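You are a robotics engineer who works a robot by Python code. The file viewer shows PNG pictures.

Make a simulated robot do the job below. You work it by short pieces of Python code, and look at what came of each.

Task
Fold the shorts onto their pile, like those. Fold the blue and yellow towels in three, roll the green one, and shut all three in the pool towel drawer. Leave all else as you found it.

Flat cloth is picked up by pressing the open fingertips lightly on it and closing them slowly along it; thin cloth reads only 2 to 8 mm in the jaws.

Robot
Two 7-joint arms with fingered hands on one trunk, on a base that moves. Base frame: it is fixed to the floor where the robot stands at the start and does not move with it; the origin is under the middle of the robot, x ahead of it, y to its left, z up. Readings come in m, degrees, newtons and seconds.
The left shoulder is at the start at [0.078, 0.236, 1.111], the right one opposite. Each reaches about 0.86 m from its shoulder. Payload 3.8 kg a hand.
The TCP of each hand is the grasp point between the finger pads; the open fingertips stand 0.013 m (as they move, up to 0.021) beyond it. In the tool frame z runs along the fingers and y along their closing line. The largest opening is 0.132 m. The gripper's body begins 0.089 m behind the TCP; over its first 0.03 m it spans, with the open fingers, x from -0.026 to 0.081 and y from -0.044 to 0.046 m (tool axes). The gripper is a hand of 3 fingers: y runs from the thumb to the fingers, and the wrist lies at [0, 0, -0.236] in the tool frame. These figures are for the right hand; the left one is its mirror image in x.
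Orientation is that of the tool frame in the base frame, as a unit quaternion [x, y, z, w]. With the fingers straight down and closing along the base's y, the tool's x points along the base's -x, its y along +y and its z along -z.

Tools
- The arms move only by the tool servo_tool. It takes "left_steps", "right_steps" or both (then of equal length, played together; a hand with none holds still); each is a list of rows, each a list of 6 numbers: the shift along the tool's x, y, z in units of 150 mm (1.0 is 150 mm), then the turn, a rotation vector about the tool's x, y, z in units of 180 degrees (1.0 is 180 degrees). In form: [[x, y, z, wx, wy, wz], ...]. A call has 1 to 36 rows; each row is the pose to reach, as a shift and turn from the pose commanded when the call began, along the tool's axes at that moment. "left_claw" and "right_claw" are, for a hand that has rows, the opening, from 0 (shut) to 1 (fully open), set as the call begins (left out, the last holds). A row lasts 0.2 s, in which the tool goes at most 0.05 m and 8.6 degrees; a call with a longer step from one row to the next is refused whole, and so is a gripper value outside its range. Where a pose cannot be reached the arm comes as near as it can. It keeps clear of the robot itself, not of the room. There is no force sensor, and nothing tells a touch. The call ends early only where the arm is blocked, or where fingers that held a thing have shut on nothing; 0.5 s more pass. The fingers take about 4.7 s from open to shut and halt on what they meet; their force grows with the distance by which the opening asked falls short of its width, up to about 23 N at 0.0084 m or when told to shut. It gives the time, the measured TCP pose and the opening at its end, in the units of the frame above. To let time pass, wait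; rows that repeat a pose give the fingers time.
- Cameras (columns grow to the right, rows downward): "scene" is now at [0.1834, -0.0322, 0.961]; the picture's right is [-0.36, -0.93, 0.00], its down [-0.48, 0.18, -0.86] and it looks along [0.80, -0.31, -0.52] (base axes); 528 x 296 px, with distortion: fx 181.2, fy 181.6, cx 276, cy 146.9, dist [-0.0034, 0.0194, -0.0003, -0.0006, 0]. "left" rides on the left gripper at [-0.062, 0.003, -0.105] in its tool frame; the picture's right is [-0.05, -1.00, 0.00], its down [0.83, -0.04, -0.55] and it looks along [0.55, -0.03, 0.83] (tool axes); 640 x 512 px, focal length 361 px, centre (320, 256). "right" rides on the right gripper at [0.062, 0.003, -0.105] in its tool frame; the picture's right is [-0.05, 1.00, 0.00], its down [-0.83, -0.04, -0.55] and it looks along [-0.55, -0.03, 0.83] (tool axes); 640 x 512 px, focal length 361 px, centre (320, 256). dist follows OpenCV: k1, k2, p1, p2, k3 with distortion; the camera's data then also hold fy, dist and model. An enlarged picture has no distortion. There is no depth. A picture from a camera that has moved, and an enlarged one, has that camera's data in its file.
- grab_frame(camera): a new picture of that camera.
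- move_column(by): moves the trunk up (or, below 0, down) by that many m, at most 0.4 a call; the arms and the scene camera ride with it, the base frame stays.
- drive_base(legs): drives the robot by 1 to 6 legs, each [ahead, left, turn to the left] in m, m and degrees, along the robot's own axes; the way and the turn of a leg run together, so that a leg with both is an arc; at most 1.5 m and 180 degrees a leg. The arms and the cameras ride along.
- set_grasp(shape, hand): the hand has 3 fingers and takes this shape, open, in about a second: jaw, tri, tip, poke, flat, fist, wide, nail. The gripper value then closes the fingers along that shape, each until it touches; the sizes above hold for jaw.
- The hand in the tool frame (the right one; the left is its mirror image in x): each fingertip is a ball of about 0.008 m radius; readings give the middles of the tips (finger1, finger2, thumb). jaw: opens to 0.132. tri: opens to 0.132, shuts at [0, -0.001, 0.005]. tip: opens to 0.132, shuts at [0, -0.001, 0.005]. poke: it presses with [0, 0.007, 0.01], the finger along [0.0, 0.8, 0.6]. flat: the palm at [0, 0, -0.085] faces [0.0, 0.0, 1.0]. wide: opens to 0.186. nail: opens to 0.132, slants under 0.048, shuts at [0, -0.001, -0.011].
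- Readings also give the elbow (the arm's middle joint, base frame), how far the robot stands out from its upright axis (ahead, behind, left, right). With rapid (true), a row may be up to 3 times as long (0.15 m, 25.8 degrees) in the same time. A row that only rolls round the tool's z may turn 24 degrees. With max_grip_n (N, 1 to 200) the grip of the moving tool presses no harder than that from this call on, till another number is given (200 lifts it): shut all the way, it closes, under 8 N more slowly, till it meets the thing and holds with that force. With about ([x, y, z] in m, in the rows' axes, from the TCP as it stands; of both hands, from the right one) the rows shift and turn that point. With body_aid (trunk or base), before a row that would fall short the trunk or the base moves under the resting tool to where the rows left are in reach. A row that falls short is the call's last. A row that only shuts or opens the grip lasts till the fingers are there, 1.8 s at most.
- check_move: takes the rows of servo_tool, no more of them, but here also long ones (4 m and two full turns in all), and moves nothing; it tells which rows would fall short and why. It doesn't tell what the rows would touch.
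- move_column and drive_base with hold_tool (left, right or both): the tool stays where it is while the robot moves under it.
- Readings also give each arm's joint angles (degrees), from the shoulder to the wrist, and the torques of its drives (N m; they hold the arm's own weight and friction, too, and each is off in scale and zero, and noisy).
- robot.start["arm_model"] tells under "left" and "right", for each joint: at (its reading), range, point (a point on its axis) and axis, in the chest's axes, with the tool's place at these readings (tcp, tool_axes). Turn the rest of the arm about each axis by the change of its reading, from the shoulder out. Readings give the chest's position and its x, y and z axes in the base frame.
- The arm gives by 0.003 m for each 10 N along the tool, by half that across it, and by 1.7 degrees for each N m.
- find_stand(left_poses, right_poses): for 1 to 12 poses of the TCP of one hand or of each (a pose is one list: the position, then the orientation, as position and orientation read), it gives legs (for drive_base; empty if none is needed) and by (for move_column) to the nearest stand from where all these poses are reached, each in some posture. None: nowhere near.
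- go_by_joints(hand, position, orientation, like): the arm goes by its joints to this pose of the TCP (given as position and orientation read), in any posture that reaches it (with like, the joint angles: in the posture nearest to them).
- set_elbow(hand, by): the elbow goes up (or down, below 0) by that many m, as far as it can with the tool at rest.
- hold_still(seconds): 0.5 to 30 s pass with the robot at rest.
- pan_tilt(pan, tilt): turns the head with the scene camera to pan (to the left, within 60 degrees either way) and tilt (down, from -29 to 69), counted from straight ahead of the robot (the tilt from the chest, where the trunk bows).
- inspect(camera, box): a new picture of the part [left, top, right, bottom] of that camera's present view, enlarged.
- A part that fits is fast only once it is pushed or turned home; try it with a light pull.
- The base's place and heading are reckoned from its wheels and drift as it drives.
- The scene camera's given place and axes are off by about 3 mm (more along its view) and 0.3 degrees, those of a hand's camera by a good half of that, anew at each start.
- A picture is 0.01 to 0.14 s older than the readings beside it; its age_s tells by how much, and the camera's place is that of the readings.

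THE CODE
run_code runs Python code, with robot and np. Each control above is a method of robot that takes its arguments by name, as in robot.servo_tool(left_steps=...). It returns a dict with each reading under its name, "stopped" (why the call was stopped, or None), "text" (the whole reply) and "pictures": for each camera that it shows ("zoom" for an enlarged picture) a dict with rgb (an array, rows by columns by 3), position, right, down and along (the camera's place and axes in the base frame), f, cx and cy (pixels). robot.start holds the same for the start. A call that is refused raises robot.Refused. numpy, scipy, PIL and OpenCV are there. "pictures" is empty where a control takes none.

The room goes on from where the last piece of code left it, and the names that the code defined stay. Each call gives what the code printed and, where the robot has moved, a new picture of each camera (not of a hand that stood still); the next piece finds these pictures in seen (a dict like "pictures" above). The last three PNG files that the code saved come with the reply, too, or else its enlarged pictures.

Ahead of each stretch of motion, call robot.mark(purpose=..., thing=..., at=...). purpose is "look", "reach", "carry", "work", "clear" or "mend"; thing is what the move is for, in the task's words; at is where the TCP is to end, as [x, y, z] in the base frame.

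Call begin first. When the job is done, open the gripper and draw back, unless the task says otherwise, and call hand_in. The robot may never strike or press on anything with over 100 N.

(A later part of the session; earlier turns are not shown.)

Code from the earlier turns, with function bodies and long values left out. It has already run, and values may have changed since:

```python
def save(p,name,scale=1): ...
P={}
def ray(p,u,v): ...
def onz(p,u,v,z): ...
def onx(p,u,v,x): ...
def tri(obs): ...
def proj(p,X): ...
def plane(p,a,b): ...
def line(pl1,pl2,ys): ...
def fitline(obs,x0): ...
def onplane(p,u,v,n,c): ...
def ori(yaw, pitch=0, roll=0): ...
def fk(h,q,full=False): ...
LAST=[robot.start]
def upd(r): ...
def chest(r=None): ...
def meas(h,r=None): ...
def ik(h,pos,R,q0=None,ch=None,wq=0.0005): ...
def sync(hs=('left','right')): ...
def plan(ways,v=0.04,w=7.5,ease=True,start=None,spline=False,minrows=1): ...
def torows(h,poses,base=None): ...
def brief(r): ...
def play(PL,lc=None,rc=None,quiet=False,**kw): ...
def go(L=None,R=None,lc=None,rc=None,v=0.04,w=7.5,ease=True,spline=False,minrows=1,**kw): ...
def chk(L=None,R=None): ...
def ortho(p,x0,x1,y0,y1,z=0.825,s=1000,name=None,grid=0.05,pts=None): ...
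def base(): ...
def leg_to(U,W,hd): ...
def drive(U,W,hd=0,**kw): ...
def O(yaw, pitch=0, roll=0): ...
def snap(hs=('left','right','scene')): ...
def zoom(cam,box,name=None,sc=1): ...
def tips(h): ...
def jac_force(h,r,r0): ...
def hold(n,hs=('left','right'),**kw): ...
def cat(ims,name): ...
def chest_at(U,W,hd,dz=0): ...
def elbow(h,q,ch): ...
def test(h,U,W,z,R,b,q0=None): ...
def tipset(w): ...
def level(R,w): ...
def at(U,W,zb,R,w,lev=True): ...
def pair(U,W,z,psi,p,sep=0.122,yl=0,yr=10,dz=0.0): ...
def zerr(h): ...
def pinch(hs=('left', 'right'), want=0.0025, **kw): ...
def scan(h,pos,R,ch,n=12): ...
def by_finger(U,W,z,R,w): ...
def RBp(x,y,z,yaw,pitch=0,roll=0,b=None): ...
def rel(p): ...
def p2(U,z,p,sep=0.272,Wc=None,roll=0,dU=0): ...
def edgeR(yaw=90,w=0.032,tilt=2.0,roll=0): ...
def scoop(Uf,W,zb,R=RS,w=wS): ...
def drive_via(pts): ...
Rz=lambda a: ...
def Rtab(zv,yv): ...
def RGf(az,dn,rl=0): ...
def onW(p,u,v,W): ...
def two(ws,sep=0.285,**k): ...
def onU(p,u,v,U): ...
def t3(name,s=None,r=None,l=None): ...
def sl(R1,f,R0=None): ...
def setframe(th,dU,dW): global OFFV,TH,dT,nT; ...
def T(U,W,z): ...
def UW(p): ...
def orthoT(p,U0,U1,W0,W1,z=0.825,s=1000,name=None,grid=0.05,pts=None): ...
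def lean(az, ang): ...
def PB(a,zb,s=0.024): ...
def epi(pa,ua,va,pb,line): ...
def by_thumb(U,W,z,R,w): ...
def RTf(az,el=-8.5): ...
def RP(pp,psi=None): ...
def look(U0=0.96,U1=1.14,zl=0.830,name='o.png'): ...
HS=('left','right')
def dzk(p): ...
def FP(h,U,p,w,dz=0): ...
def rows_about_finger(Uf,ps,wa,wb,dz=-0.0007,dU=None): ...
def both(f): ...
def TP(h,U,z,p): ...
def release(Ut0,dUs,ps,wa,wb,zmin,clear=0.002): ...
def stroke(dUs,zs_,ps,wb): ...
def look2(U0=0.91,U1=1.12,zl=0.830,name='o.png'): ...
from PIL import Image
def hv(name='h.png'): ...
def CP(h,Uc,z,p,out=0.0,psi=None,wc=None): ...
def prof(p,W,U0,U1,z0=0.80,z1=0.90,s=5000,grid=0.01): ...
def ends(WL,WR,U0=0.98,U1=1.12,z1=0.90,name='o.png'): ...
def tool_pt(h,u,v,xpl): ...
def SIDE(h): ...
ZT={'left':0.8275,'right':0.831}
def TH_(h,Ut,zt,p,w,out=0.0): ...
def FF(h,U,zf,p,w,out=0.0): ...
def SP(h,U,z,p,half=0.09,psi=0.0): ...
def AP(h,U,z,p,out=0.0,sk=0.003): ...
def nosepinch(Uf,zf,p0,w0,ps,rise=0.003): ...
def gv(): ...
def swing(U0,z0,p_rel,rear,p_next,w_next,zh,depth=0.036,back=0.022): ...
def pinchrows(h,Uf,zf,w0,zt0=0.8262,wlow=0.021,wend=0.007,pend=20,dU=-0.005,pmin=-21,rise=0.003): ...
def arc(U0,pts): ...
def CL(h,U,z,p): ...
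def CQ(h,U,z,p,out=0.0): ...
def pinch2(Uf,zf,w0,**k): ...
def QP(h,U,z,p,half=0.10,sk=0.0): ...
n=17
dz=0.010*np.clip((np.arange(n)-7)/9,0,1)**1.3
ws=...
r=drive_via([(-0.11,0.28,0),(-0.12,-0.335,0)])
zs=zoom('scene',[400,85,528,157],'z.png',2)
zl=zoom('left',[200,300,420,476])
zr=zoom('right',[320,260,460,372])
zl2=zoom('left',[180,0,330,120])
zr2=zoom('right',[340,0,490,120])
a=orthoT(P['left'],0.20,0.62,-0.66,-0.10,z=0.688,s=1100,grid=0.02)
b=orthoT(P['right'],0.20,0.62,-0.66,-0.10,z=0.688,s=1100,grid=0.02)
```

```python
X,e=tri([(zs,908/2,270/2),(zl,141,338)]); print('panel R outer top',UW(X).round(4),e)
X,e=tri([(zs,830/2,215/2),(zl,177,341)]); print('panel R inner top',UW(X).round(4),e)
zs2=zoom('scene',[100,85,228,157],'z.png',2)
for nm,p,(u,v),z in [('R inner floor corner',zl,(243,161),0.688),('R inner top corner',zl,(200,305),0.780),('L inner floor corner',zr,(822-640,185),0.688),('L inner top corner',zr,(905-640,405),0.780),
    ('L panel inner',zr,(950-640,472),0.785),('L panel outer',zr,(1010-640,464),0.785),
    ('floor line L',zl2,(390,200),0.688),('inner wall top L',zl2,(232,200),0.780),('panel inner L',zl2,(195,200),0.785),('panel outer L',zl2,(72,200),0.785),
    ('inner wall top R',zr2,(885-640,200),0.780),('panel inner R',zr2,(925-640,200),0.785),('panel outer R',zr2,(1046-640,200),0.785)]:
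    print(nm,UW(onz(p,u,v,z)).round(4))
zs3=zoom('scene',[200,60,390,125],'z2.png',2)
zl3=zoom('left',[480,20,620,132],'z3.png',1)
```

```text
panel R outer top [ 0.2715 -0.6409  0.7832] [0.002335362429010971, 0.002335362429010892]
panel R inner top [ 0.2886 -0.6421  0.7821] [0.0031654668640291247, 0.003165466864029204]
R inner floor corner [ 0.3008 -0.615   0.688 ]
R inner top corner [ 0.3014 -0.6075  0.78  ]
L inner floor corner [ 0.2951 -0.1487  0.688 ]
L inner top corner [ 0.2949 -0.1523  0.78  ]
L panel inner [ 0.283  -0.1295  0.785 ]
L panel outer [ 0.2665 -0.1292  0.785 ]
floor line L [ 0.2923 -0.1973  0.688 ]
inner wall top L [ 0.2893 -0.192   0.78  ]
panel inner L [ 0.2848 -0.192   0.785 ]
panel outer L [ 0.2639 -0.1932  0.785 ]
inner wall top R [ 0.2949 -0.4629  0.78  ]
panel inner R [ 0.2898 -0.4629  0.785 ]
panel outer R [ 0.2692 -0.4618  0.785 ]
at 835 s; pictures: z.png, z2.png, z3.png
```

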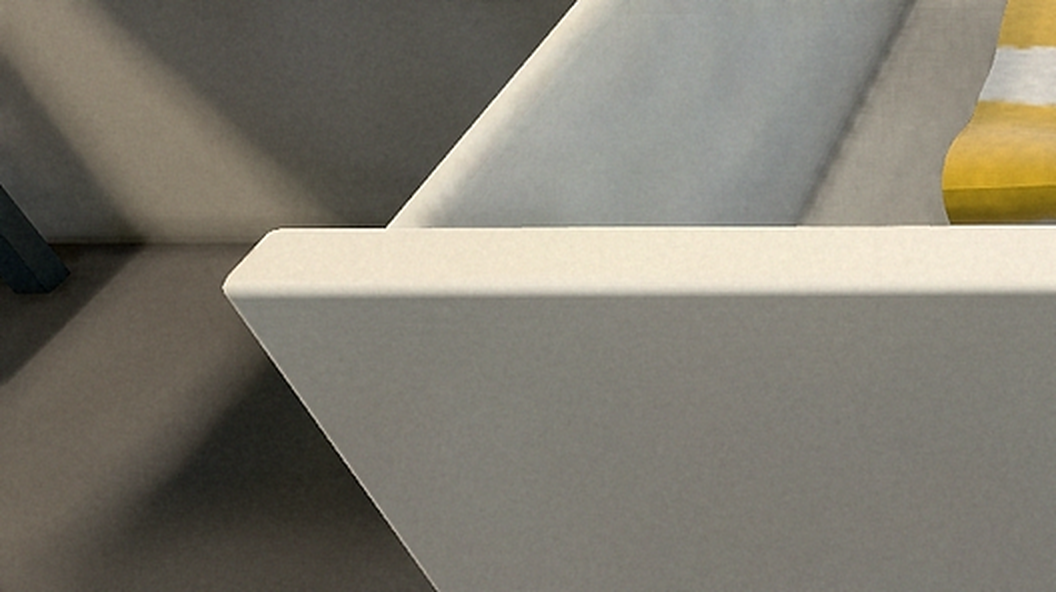

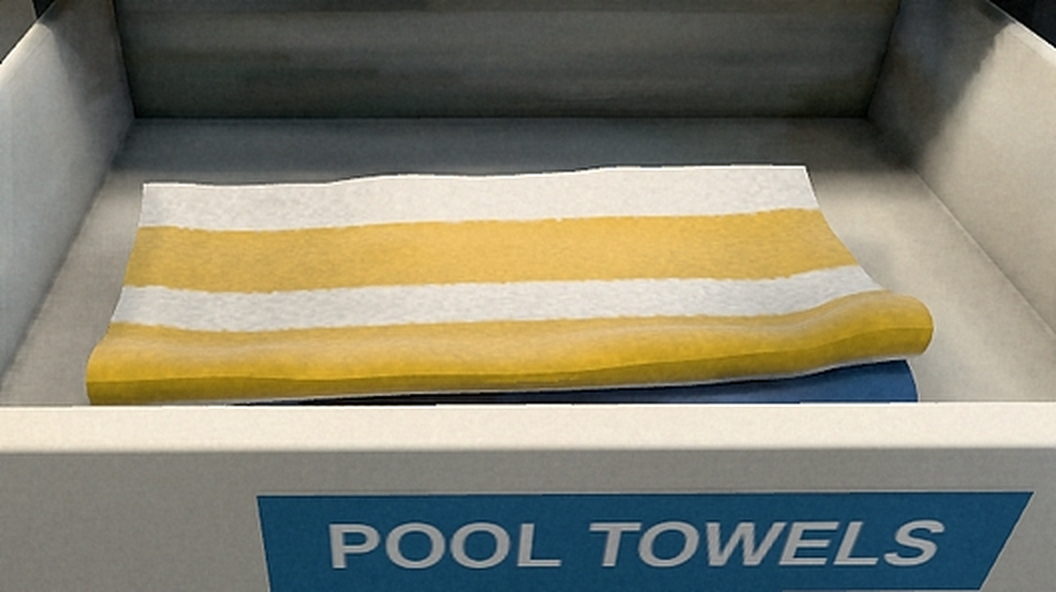

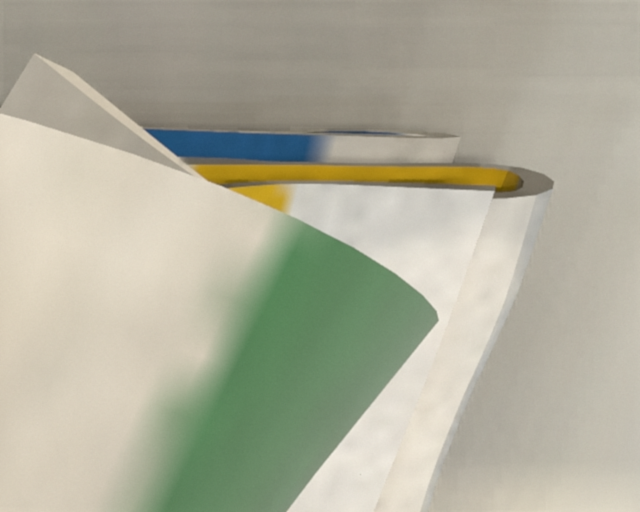

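```python
for l in [(495,192),(545,192)]:
    X,e=tri([(zs3,143/2,183/2),(zl3,*l)]); print('far left',UW(X).round(4),np.round(e,4))
for z in (0.715,0.722,0.73):
    print(z,'yellow nose L',UW(onz(zs3,88/2,385/2,z)).round(3),'mid',UW(onz(zs3,500/2,375/2,z)).round(3),'R',UW(onz(zs3,932/2,330/2,z+0.01)).round(3),'blue R',UW(onz(zs3,916/2,398/2,z-0.02)).round(3))
Wd=-0.365
def DP(h,U,z,p,half=0.096,wc=None): 
    wc=Wd if wc is None else wc; s=SIDE(h)*half
    return (T(U-0.012*s,wc+s,z+(ZT[h]-ZT['left'])),RP(p,0.7))
for h in HS:
    q=None
    for a in [(0.35,0.85,-15),(0.335,0.77,-20),(0.345,0.72,-20),(0.345,0.72,-28)]:
        q,e=ik(h,*DP(h,*a),q0=q); print(h,a,q,e)
```

```text
far left [ 0.5442 -0.1903  0.735 ] [0.0008 0.0008]
far left [ 0.5527 -0.189   0.7319] [0.0003 0.0003]
0.715 yellow nose L [ 0.403 -0.193  0.715] mid [ 0.41  -0.355  0.715] R [ 0.427 -0.529  0.725] blue R [ 0.423 -0.532  0.695]
0.722 yellow nose L [ 0.392 -0.197  0.722] mid [ 0.399 -0.354  0.722] R [ 0.415 -0.523  0.732] blue R [ 0.413 -0.526  0.702]
0.73 yellow nose L [ 0.38  -0.202  0.73 ] mid [ 0.386 -0.353  0.73 ] R [ 0.401 -0.515  0.74 ] blue R [ 0.401 -0.519  0.71 ]
left (0.35, 0.85, -15) [ 129.   42. -112.   90.  -53.   69.   59.] 0.0
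left (0.335, 0.77, -20) [ 120.   37. -113.   84.  -54.   66.   56.] 0.0
left (0.345, 0.72, -20) [ 114.   33. -114.   77.  -55.   64.   53.] 0.0
left (0.345, 0.72, -28) [ 110.   30. -111.   66.  -50.   74.   45.] 0.0
right (0.35, 0.85, -15) [ 129.   53. -115.   95.  124.  -70. -128.] 0.0
right (0.335, 0.77, -20) [ 120.   48. -116.   90.  124.  -66. -131.] 0.0
right (0.345, 0.72, -20) [ 114.   44. -117.   83.  123.  -63. -134.] 0.0
right (0.345, 0.72, -28) [ 111.   40. -114.   73.  129.  -73. -141.] 0.0
at 835 s; pictures: none, as the robot has not moved
```

```python
ws={h:[DP(h,0.36,0.90,-16,wc=-0.35),DP(h,0.343,0.825,-26)] for h in HS}
r=chk(L=ws['left'],R=ws['right'])
if 'every row' in r['text']:
    go(L=ws['left'],R=ws['right'],v=0.025,spline=True)
    hv(); zs=zoom('scene',[130,0,430,168],'z.png',2)
```

```text
every row is in reach
left fingertips at the last pose, as now bent (base frame): [[0.272, -0.248, 0.821], [0.269, -0.272, 0.821], [0.299, -0.264, 0.809]]
right fingertips at the last pose, as now bent (base frame): [[0.239, -0.462, 0.827], [0.243, -0.438, 0.826], [0.269, -0.454, 0.814]]
t 836.7 
 l p[0.2734, -0.2606, 0.8243] err(mm)[-0.1  0.8 -0.7] 0.3deg w 0.0154 q[122, 38, -110, 78, -47, 77, 51] elb[ 0.25 -0.04  1.17]
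 r p[0.2467, -0.45, 0.8278] err(mm)[ 0.   1.5 -0.7] 0.2deg w 0.0177 q[122, 48, -113, 84, 131, -78, -136] elb[ 0.14 -0.63  1.18]
 base [-0.1869, -0.248, -8.4] chest [-0.1545, -0.2518, 1.1017] stopped: None
at 837 s; pictures: scene, right, left, h.png, z.png
```

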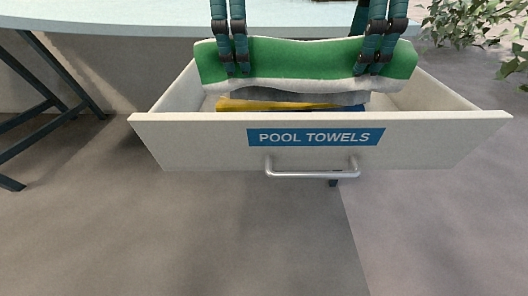

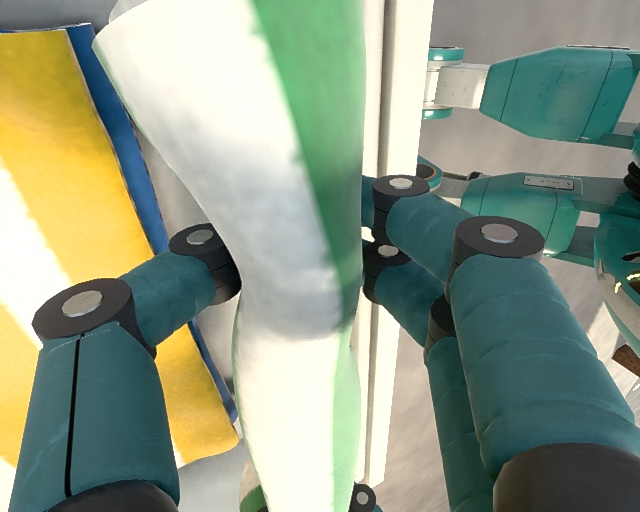

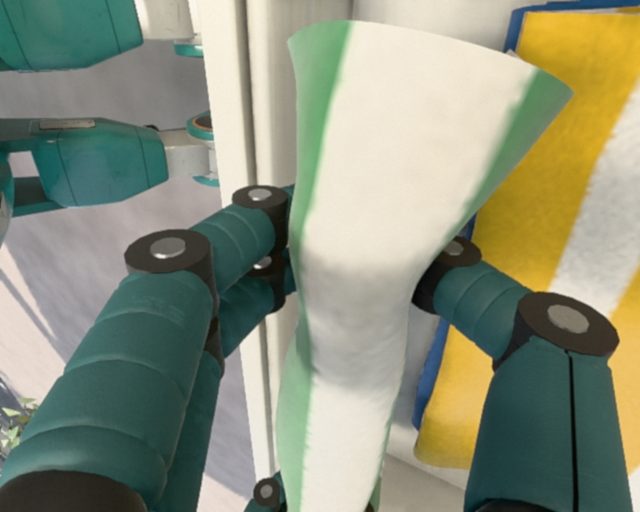

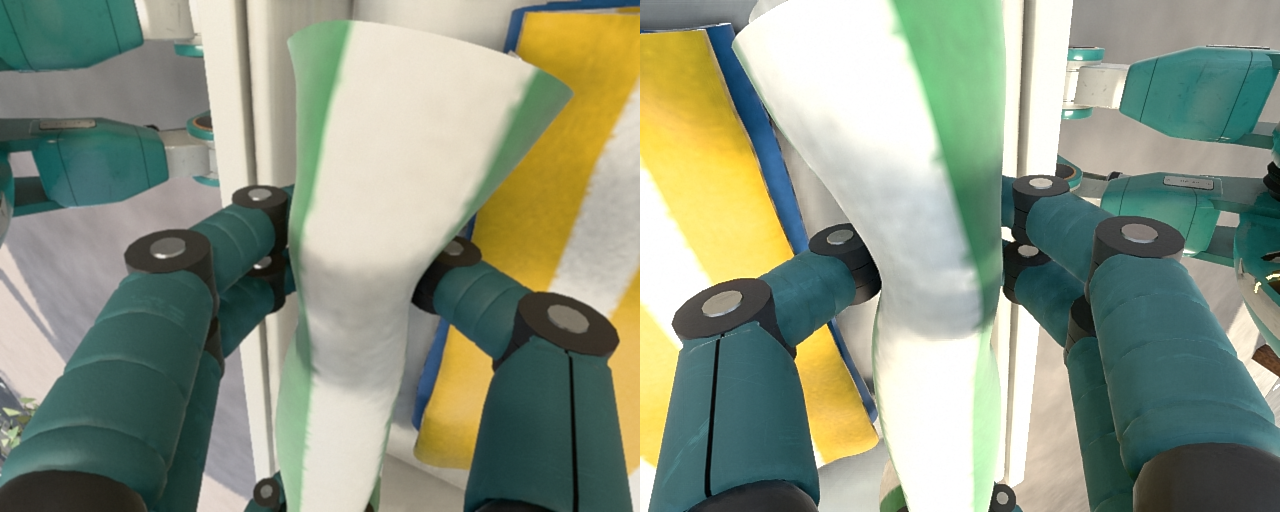

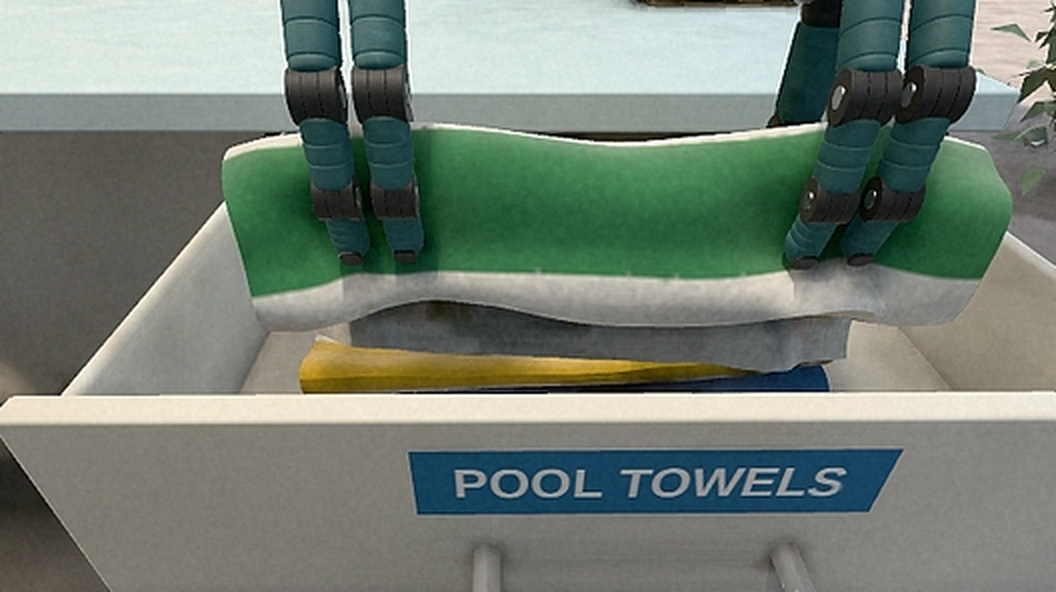

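```python
zl=zoom('left',[440,0,600,128]); zr=zoom('right',[40,0,200,128])
Image.fromarray(np.hstack([zl['rgb'],zr['rgb']])).save('h.png')
X,e=tri([(zs,316/2,340/2),(P['left'],512,52)]); print('hem L',UW(X).round(4),np.round(e,4))
X,e=tri([(zs,846/2,358/2),(P['right'],110,12)]); print('hem R',UW(X).round(4),np.round(e,4))
for U in(0.34,0.36,0.38,0.40): print(U,[UW(tri([(zs,u/2,v/2),(zs,u/2,v/2)])[0]) if 0 else onU(zs,u/2,v/2,U).round(3) for u,v in[(316,340),(352,346),(560,357),(790,370),(846,358)]])
a=orthoT(P['left'],0.26,0.46,-0.56,-0.16,z=0.705,s=1500,grid=0.02)
b=orthoT(P['right'],0.26,0.46,-0.56,-0.16,z=0.705,s=1500,grid=0.02)
cat([a,b],'o.png')
for h in HS: print(h,UW(meas(h)[0]),tips(h).round(4))
```

```text
hem L [ 0.3814 -0.2154  0.755 ] [0.0005 0.0005]
hem R [ 0.3892 -0.5218  0.7377] [0.0056 0.0056]
0.34 [array([ 0.34 , -0.23 ,  0.779]), array([ 0.34 , -0.247,  0.775]), array([ 0.34 , -0.347,  0.769]), array([ 0.34 , -0.461,  0.762]), array([ 0.34 , -0.486,  0.769])]
0.36 [array([ 0.36 , -0.223,  0.767]), array([ 0.36 , -0.241,  0.764]), array([ 0.36 , -0.349,  0.757]), array([ 0.36 , -0.471,  0.75 ]), array([ 0.36 , -0.498,  0.757])]
0.38 [array([ 0.38 , -0.216,  0.756]), array([ 0.38 , -0.235,  0.752]), array([ 0.38 , -0.35 ,  0.745]), array([ 0.38 , -0.481,  0.737]), array([ 0.38 , -0.51 ,  0.745])]
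0.4 [array([ 0.4  , -0.21 ,  0.745]), array([ 0.4  , -0.23 ,  0.741]), array([ 0.4  , -0.352,  0.733]), array([ 0.4  , -0.491,  0.724]), array([ 0.4  , -0.522,  0.733])]
left [ 0.3417 -0.2682  0.8243] [[ 0.3381 -0.2568  0.8197]
 [ 0.3375 -0.2804  0.8202]
 [ 0.3669 -0.2682  0.8081]]
right [ 0.3439 -0.4595  0.8278] [[ 0.3378 -0.4708  0.827 ]
 [ 0.3379 -0.4475  0.8248]
 [ 0.3659 -0.4589  0.8142]]
at 837 s; pictures: h.png, o.png
```

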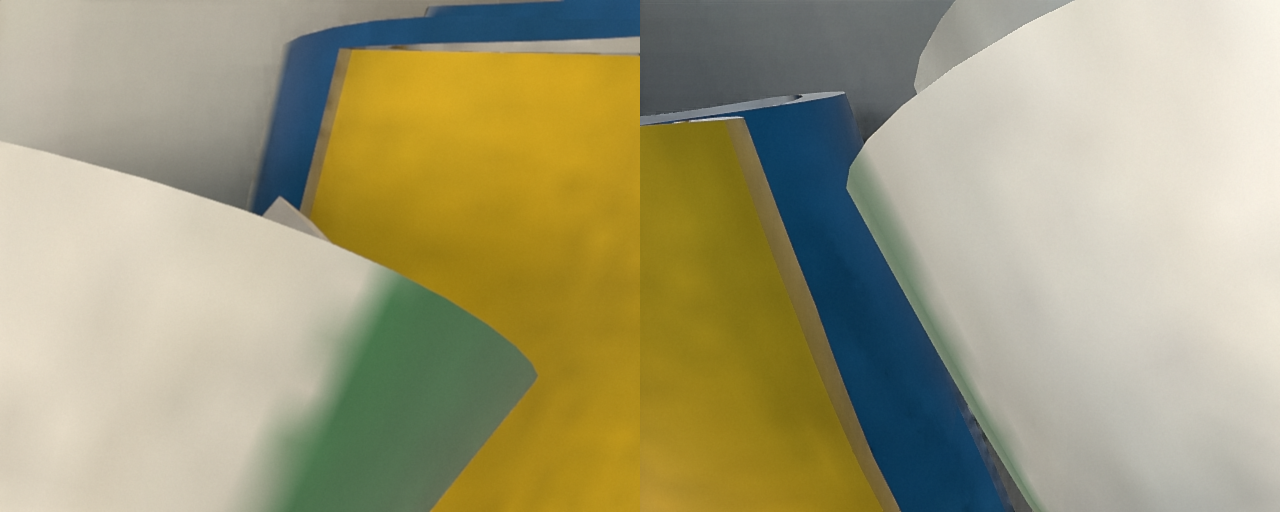

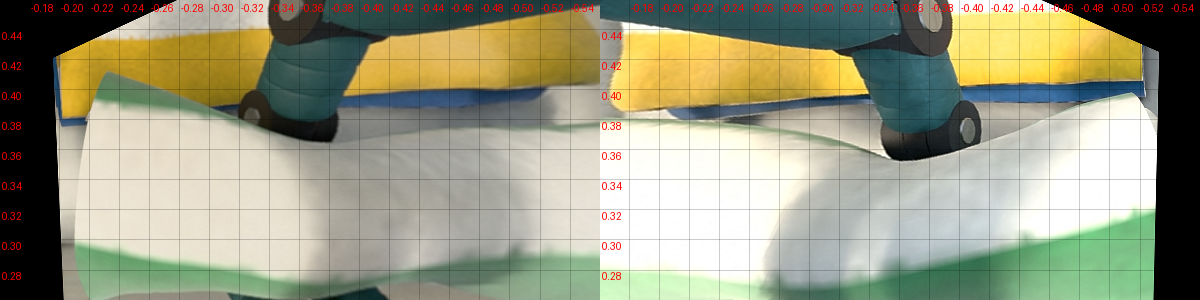

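```python
ws={h:[DP(h,0.329,0.818,-30),DP(h,0.327,0.798,-31),DP(h,0.331,0.780,-31)] for h in HS}
r=chk(L=ws['left'],R=ws['right'])
if 'every row' in r['text']:
    go(L=ws['left'],R=ws['right'],v=0.012,spline=True)
    hv(); zs=zoom('scene',[170,10,430,156],'z.png',2)
```

```text
every row is in reach
left fingertips at the last pose, as now bent (base frame): [[0.259, -0.246, 0.775], [0.256, -0.27, 0.777], [0.285, -0.262, 0.763]]
right fingertips at the last pose, as now bent (base frame): [[0.226, -0.46, 0.783], [0.23, -0.436, 0.781], [0.255, -0.452, 0.768]]
t 838.8 
 l p[0.262, -0.2591, 0.7799] err(mm)[ 0.4  0.5 -0.1] 0.4deg w 0.0151 q[116, 34, -110, 73, -46, 78, 48] elb[ 0.25 -0.05  1.13]
 r p[0.2346, -0.4482, 0.7836] err(mm)[-0.2  1.5  0.1] 0.3deg w 0.0177 q[117, 44, -114, 79, 132, -78, -139] elb[ 0.15 -0.62  1.14]
 base [-0.1869, -0.248, -8.4] chest [-0.1548, -0.2516, 1.1019] stopped: None
at 839 s; pictures: scene, right, left, h.png, z.png
```

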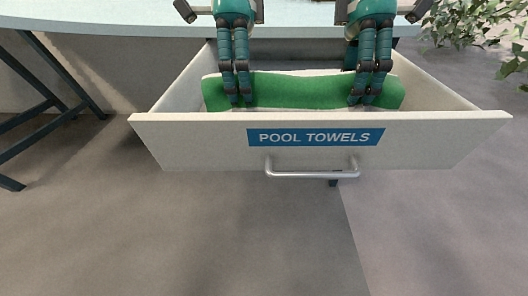

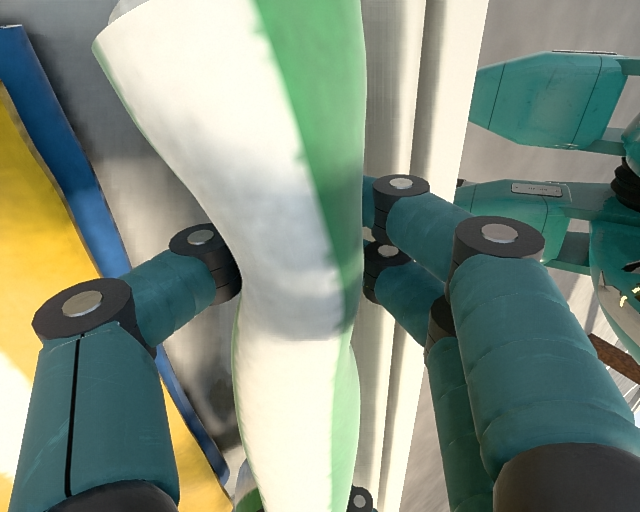

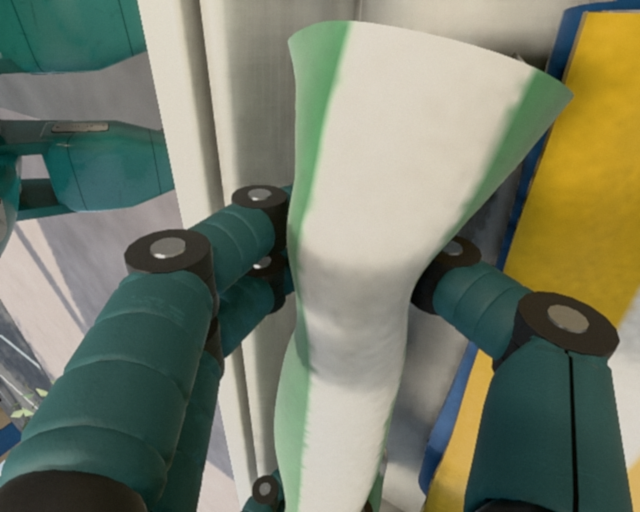

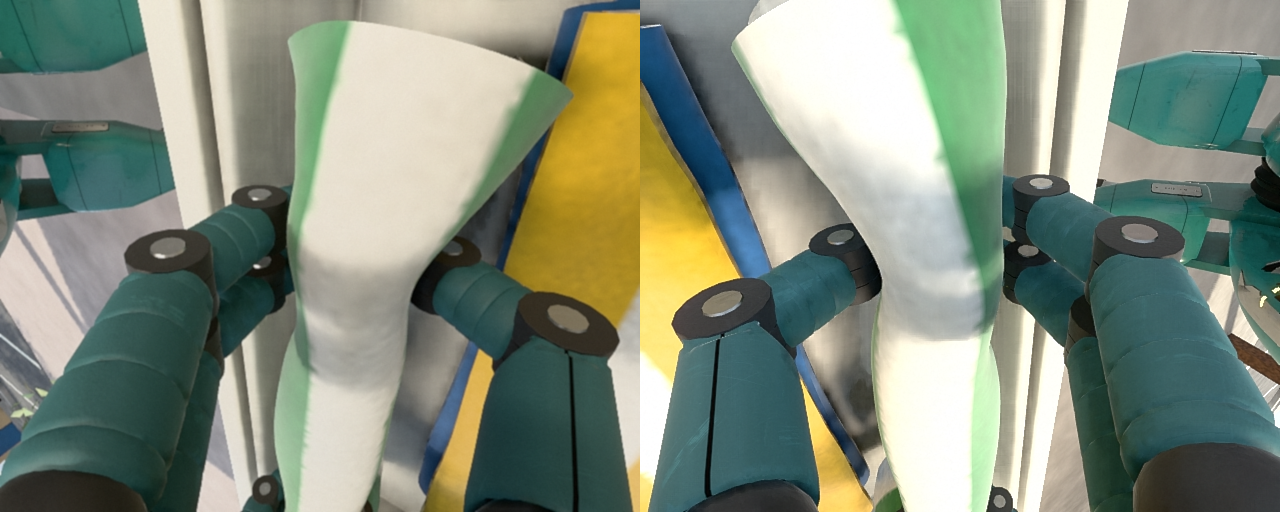

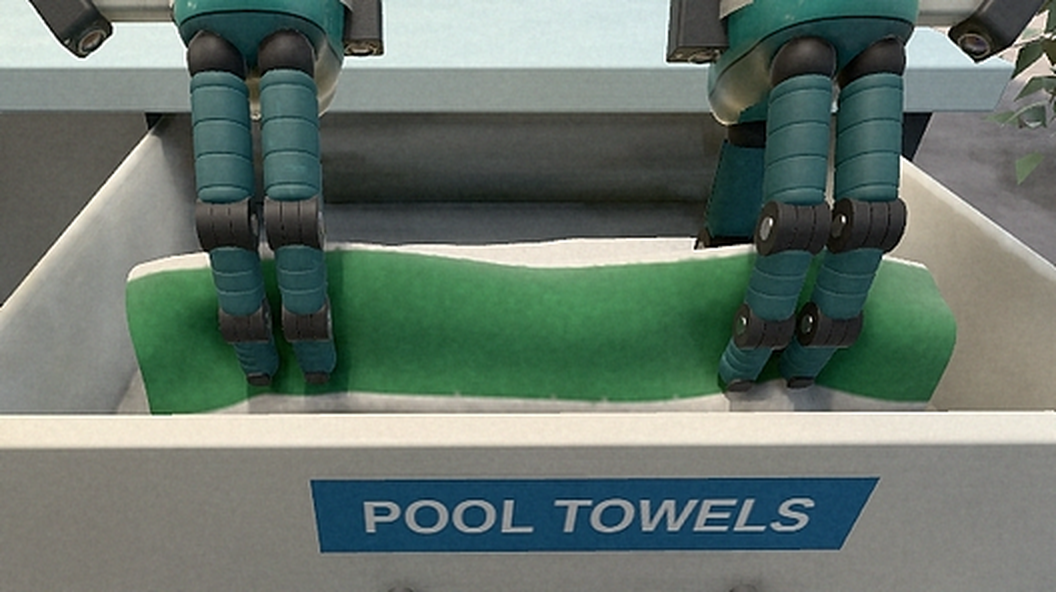

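```python
ws={h:[DP(h,0.336,0.762,-31),DP(h,0.346,0.746,-28),DP(h,0.353,0.732,-22),DP(h,0.351,0.721,-16)] for h in HS}
r=chk(L=ws['left'],R=ws['right'])
if 'every row' in r['text']:
    robot.mark(purpose='carry',thing='green towel',at=[float(x) for x in ws['right'][-1][0]])
    go(L=ws['left'],R=ws['right'],v=0.009,w=4,spline=True)
    hv(); zs=zoom('scene',[170,10,430,156],'z.png',2)
```

```text
every row is in reach
left fingertips at the last pose, as now bent (base frame): [[0.28, -0.25, 0.716], [0.276, -0.273, 0.717], [0.308, -0.266, 0.71]]
right fingertips at the last pose, as now bent (base frame): [[0.246, -0.463, 0.722], [0.25, -0.439, 0.72], [0.279, -0.455, 0.715]]
t 841.2 
 l p[0.2808, -0.2622, 0.7219] err(mm)[-0.6  0.4  0.9] 0.4deg w 0.0162 q[117, 34, -117, 80, -56, 59, 55] elb[ 0.25 -0.05  1.13]
 r p[0.255, -0.451, 0.7248] err(mm)[0.4 1.7 0.3] 0.4deg w 0.0180 q[116, 45, -118, 86, 120, -59, -131] elb[ 0.15 -0.62  1.14]
 base [-0.1869, -0.248, -8.4] chest [-0.1547, -0.2517, 1.1016] stopped: None
at 841 s; pictures: scene, right, left, h.png, z.png
```

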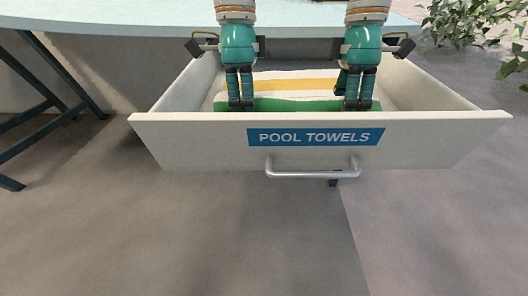

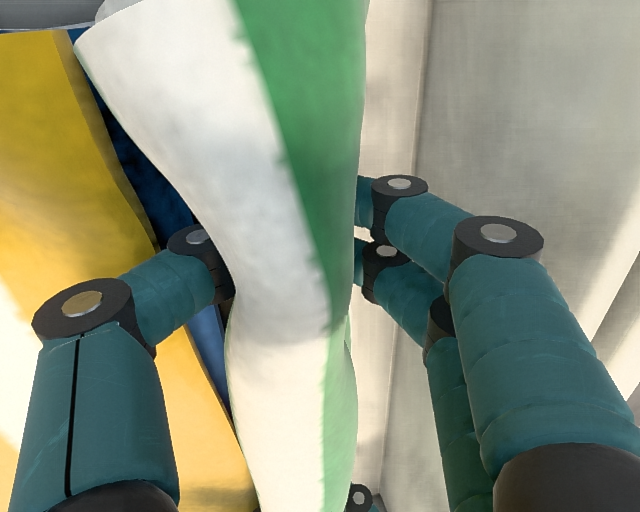

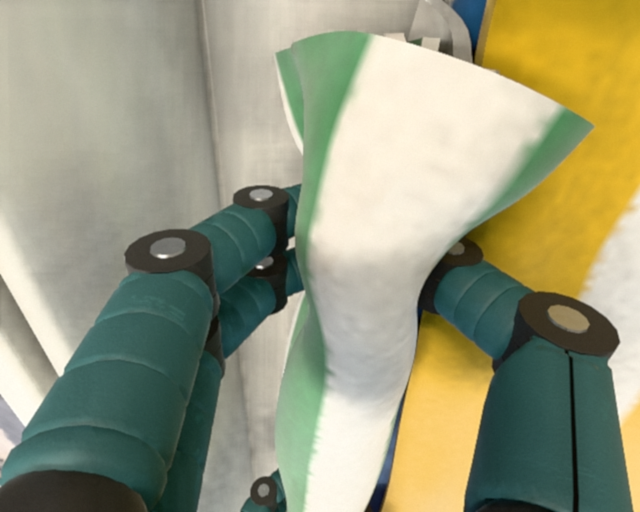

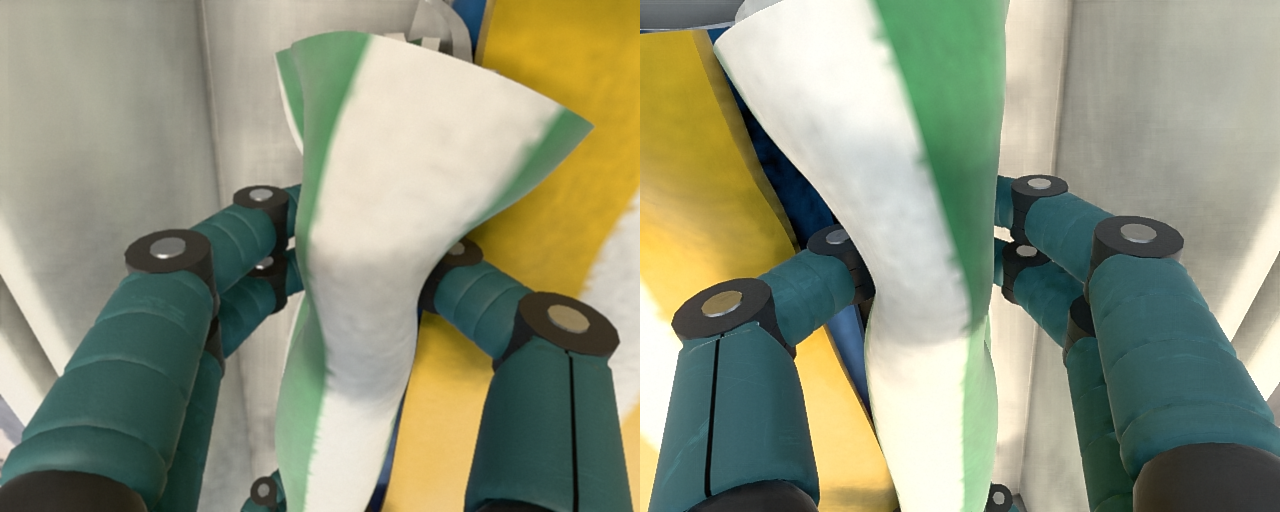

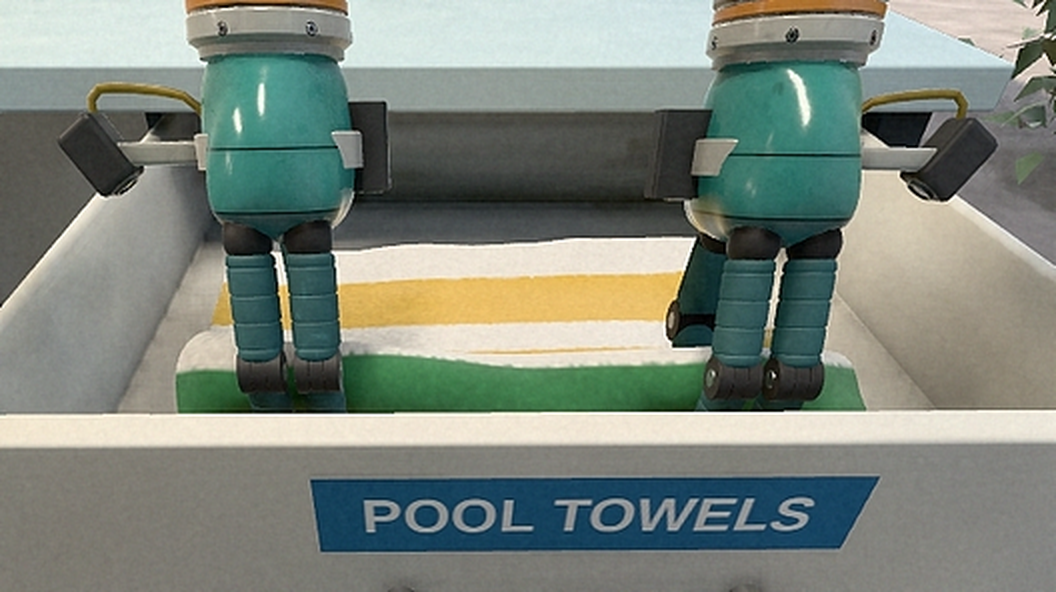

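```python
G={0.018:((434,182),(534,236)),0.046:((484,182),(586,242)),0.076:((527,184),(620,248))}
G={w:[tool_pt('right',*k,0.022)[1:] for k in v] for w,v in G.items()}; print(G)
def frontU(w,p):
    ws_=sorted(G); sk=[np.interp(w,ws_,[G[a][0][i] for a in ws_]) for i in(0,1)]; bk=[np.interp(w,ws_,[G[a][1][i] for a in ws_]) for i in(0,1)]
    c,s=np.cos(np.radians(p)),np.sin(np.radians(p))
    return min(-y*c+z*s-r for (y,z),r in[((0.008+w/2,0.005),0.009),(sk,0.0095),(bk,0.011)])
w1=0.060; rows=[]
for i in range(9):
    w=min(w1,0.017+0.0056*(i+1)); p_=-16-0.5*i
    rows.append((max(0.351,0.304-frontU(w,p_)),0.722+0.016*(i/8)**1.5,p_))
rows+=[(rows[-1][0]+0.001,0.748,-20),(rows[-1][0]+0.002,0.765,-19),(rows[-1][0]+0.002,0.79,-17),(rows[-1][0]+0.002,0.82,-13),(rows[-1][0],0.848,-9),(rows[-1][0]-0.002,0.866,-6),(rows[-1][0]-0.003,0.872,-5)]
print(np.round(rows,4))
PL={h:[DP(h,*a) for a in rows] for h in HS}
r=chk(L=PL['left'],R=PL['right'])
if 'every row' in r['text']:
    robot.mark(purpose='clear',thing='green towel',at=[float(x) for x in PL['right'][-1][0]])
    play(PL,lc=w1/0.132,rc=w1/0.132)
    hv(); zs=zoom('scene',[170,10,430,156],'z.png',2)
    a=orthoT(P['left'],0.26,0.60,-0.56,-0.14,z=0.72,s=1500,grid=0.02)
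    b=orthoT(P['right'],0.26,0.60,-0.58,-0.16,z=0.72,s=1500,grid=0.02)
    cat([a,b],'o.png')
```

```text
{0.018: [array([ 0.0337, -0.0088]), array([ 0.0465, -0.0399])], 0.046: [array([ 0.0471, -0.0105]), array([ 0.0553, -0.0431])], 0.076: [array([ 0.0576, -0.0133]), array([ 0.0602, -0.0457])]}
[[  0.351    0.722  -16.    ]
 [  0.351    0.7227 -16.5   ]
 [  0.352    0.724  -17.    ]
 [  0.353    0.7257 -17.5   ]
 [  0.3546   0.7277 -18.    ]
 [  0.3562   0.7299 -18.5   ]
 [  0.3577   0.7324 -19.    ]
 [  0.3586   0.7351 -19.5   ]
 [  0.3583   0.738  -20.    ]
 [  0.3593   0.748  -20.    ]
 [  0.3603   0.765  -19.    ]
 [  0.3603   0.79   -17.    ]
 [  0.3603   0.82   -13.    ]
 [  0.3583   0.848   -9.    ]
 [  0.3563   0.866   -6.    ]
 [  0.3553   0.872   -5.    ]]
every row is in reach
left fingertips at the last pose, as now bent (base frame): [[0.287, -0.251, 0.867], [0.284, -0.274, 0.868], [0.315, -0.267, 0.866]]
right fingertips at the last pose, as now bent (base frame): [[0.252, -0.464, 0.872], [0.256, -0.44, 0.871], [0.285, -0.456, 0.87]]
t 844.9 
 l p[0.2861, -0.2621, 0.8717] err(mm)[ 0.5  1.1 -0.3] 0.1deg w 0.0600 q[136, 45, -115, 99, -60, 62, 67] elb[ 0.22 -0.01  1.25]
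 r p[0.259, -0.4521, 0.8762] err(mm)[0.1 1.3 0.7] 0.2deg w 0.0609 q[136, 57, -117, 105, 117, -63, -120] elb[ 0.1  -0.65  1.25]
 base [-0.1869, -0.248, -8.4] chest [-0.1545, -0.2518, 1.1017] stopped: None
at 845 s; pictures: scene, right, left, h.png, z.png, o.png
```

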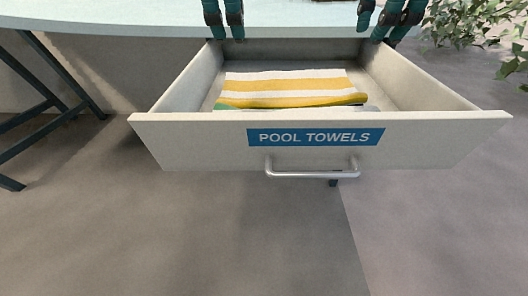

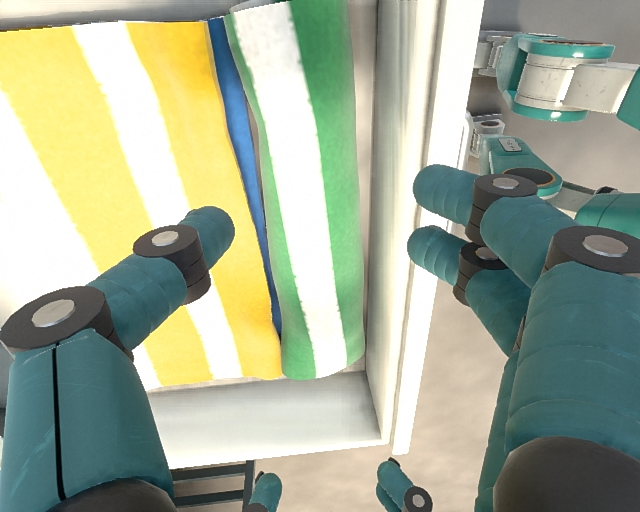

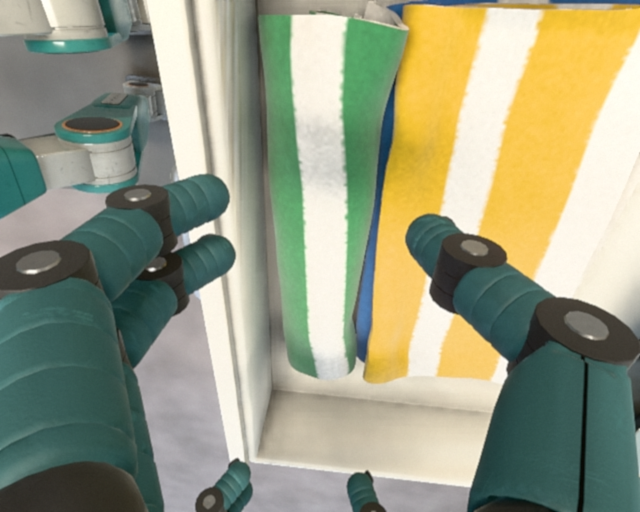

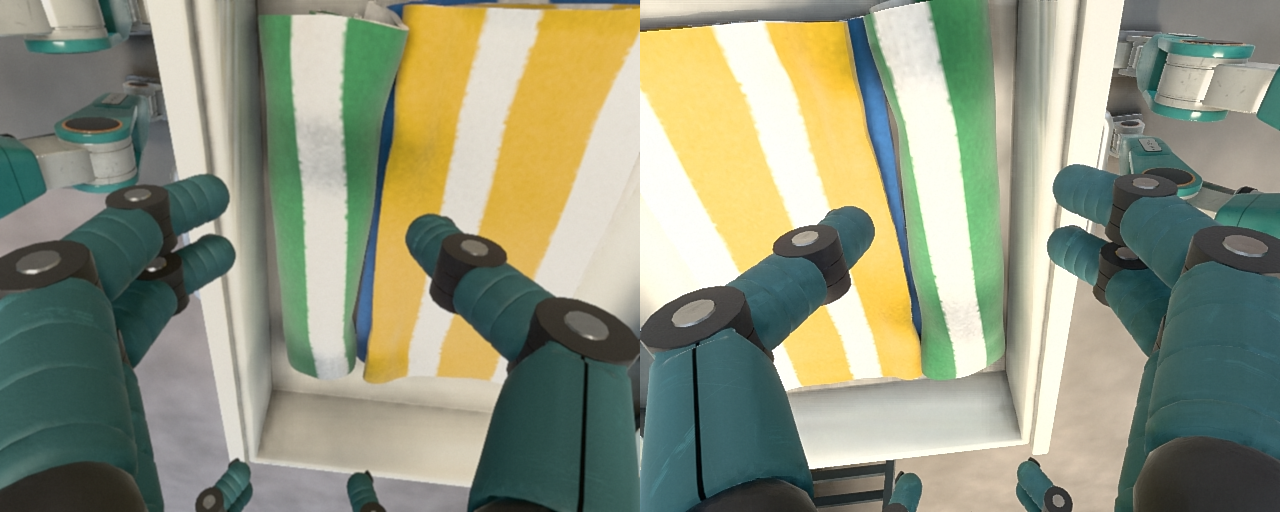

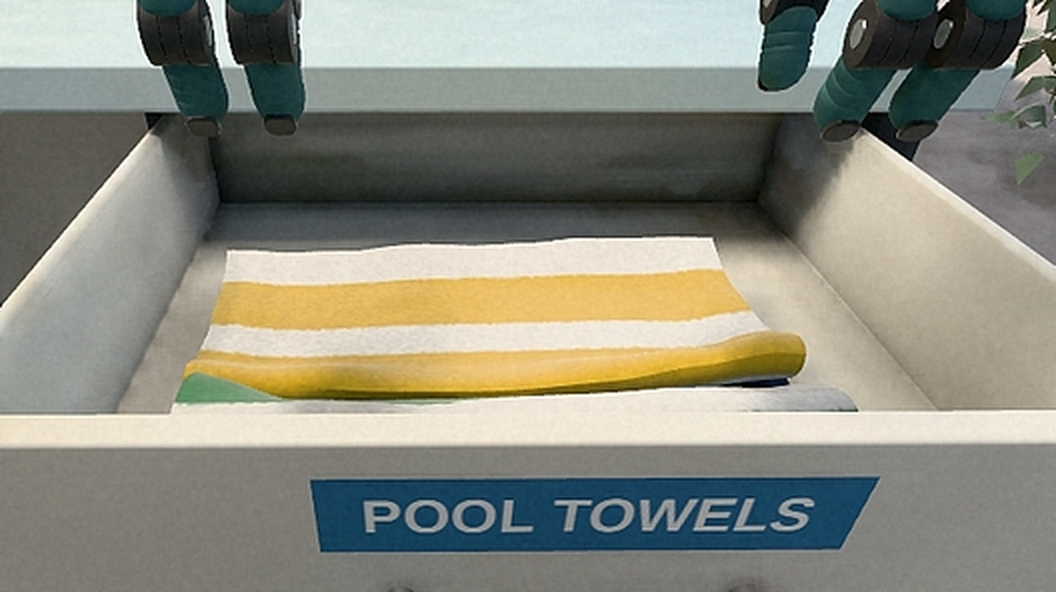

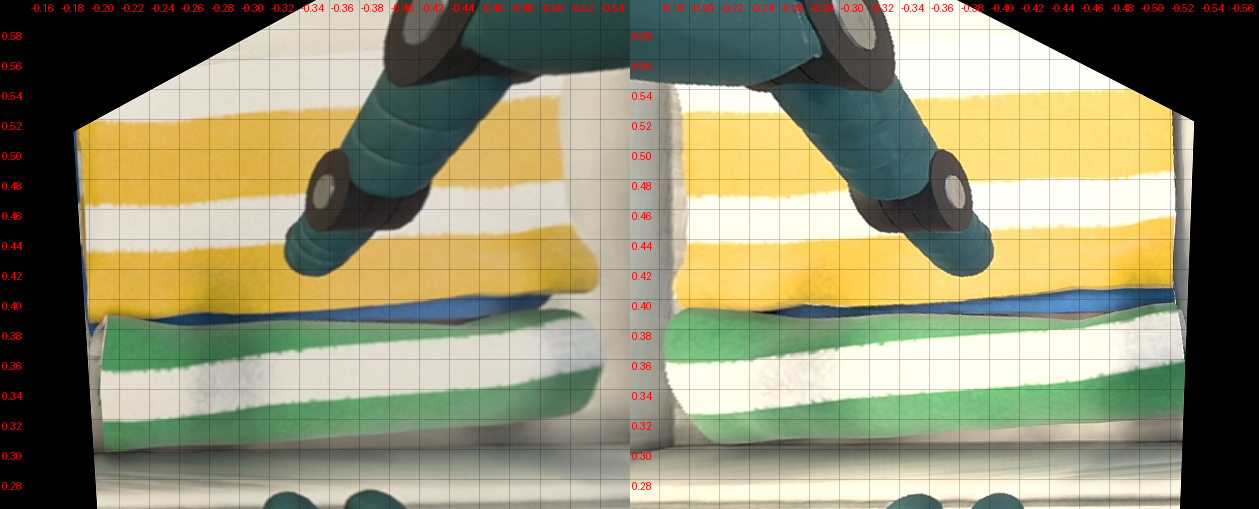

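```python
zl=zoom('left',[250,0,430,144]); zr=zoom('right',[190,0,370,144])
zl2=zoom('left',[260,290,400,402]); zr2=zoom('right',[250,290,390,402])
Image.fromarray(np.vstack([np.hstack([zl['rgb'],zr['rgb']]),np.hstack([zl2['rgb'],zr2['rgb']])])).save('h.png')
for nm,l,r_ in [('left end, stripe rear',(348,17),(314,377)),('left end, stripe front',(291,15),(345,370)),('left end rear',(408,29),(284,374)),('right end stripe rear',(349,372),(233,12)),('right end stripe front',(316,377),(289,2))]:
    X,e=tri([(P['left'],*l),(P['right'],*r_)]); print(nm,UW(X).round(3),np.round(e,4))
```

```text
left end, stripe rear [ 0.357 -0.207  0.736] [0.0037 0.0037]
left end, stripe front [ 0.324 -0.208  0.733] [0.0033 0.0033]
left end rear [ 0.39  -0.211  0.731] [0.0019 0.0019]
right end stripe rear [ 0.39  -0.526  0.72 ] [0.0016 0.0016]
right end stripe front [ 0.356 -0.529  0.728] [0.0024 0.0024]
at 845 s; pictures: h.png
```

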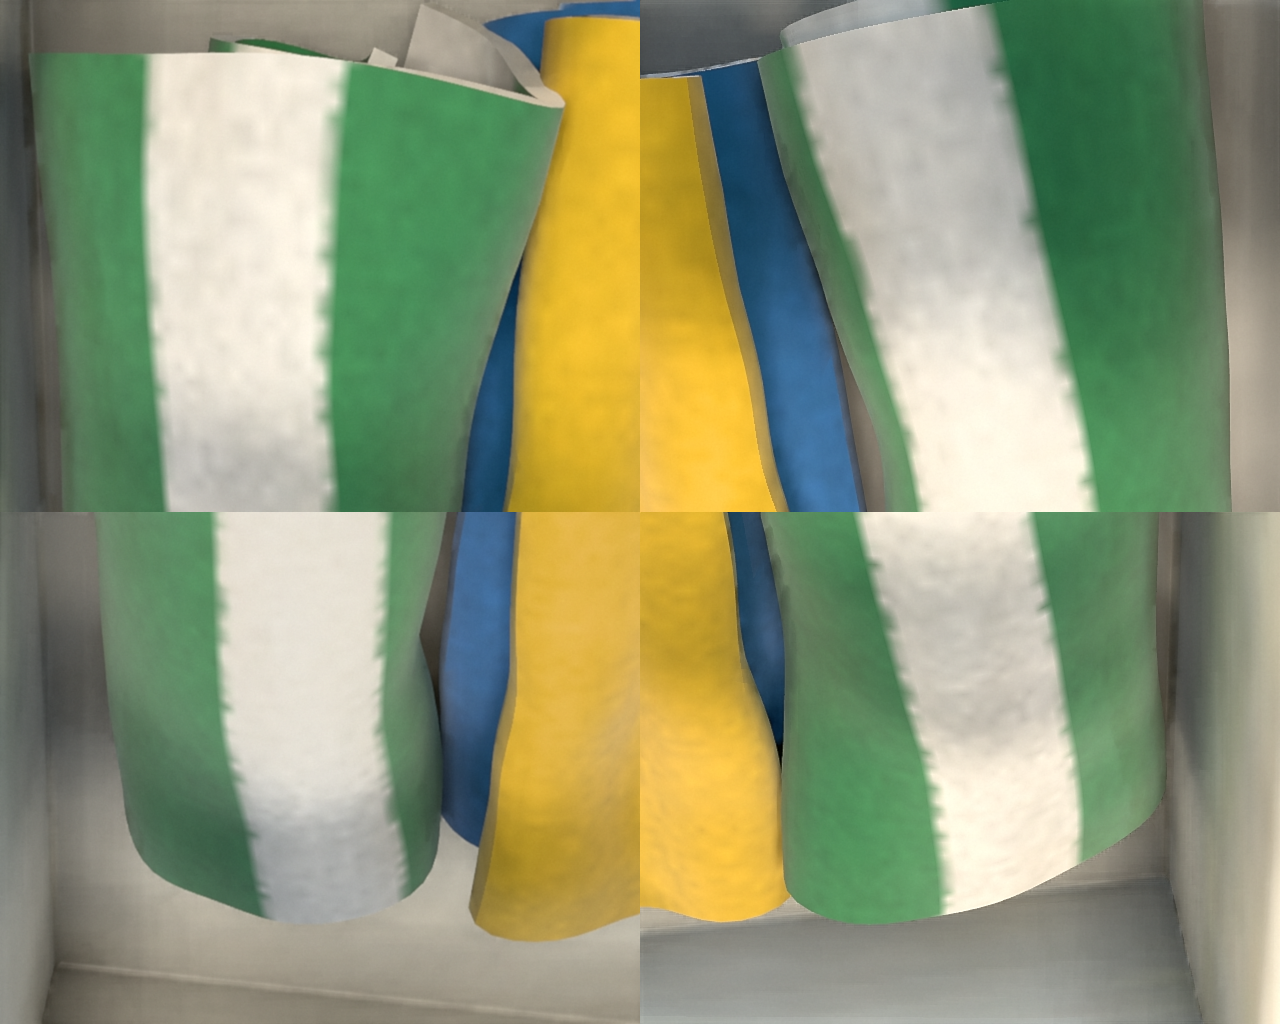

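```python
zs=zoom('scene',[250,140,380,213],'z.png',2)
zr=zoom('right',[420,60,520,200]); zl=zoom('left',[120,60,240,220])
Image.fromarray(np.hstack([zl['rgb'],zr['rgb']])).save('h.png')
for u,v in[(272,174),(313,174),(356,174)]: print(UW(onz(P['scene'],u,v,0.7065)).round(4))
for u,v in [(200,22),(300,23),(400,24)]: print('table edge top',UW(onz(P['scene'],u,v,0.82)).round(3))
def HP(U,p,W=-0.39,z=0.7055): return (T(U,W,z),Rz(0.7)*O(90,p))
for U,p_ in[(0.17,45),(0.225,35),(0.225,45),(0.225,55),(0.225,68),(0.35,60),(0.5,68),(0.615,68)]:
    q,e=ik('right',*HP(U,p_),q0=[110,55,-110,125,50,-60,-70]); print(U,p_,q,e,np.round(UW(elbow('right',q)),2) if 0 else '')
r=chk(R=[HP(0.24,20,z=0.84),HP(0.18,45,z=0.76),HP(0.225,45),HP(0.35,60),HP(0.5,68),HP(0.615,68)])
print({k:LAST[0][k] for k in LAST[0] if 'stand' in k or 'ahead' in k})
```

```text
[ 0.2335 -0.318   0.7065]
[ 0.2335 -0.3818  0.7065]
[ 0.2335 -0.4488  0.7065]
table edge top [ 0.676 -0.11   0.82 ]
table edge top [ 0.669 -0.392  0.82 ]
table edge top [ 0.644 -0.657  0.82 ]
0.17 45 [ 101.    9. -128.  135.   26. -113.  -17.] 0.0 
0.225 35 [  97.   31. -113.  135.   24.  -97.  -43.] 0.0 
0.225 45 [  92.   26. -118.  133.   14. -108.  -40.] 0.0 
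0.225 55 [  63.   32. -100.  130.  -21. -113.  -73.] 0.0 
0.225 68 [  57.   30. -103.  123.  -41. -113.  -76.] 0.0 
0.35 60 [  95.   30. -119.  117.    2.  -98.  -45.] 0.0 
0.5 68 [  97.   30. -117.   91.   -2.  -77.  -47.] 0.0 
0.615 68 [  97.   24. -115.   63.    2.  -54.  -49.] 0.0 
right hand would fall short: row 2, 3, 4, 5 (row 2: joint 4 at its end (1 is at the shoulder); short by 0.074 m and 19.0 degrees; another posture of the arm reaches the last pose; with body_aid the robot looks for a place from which the rows are in reach)
right fingertips at the last pose, as now bent (base frame): [[0.514, -0.432, 0.669], [0.517, -0.409, 0.669], [0.544, -0.424, 0.741]]
{'stands out': [0.55, 0.28, 0.36, 0.43]}
at 845 s; pictures: scene, z.png, h.png
```

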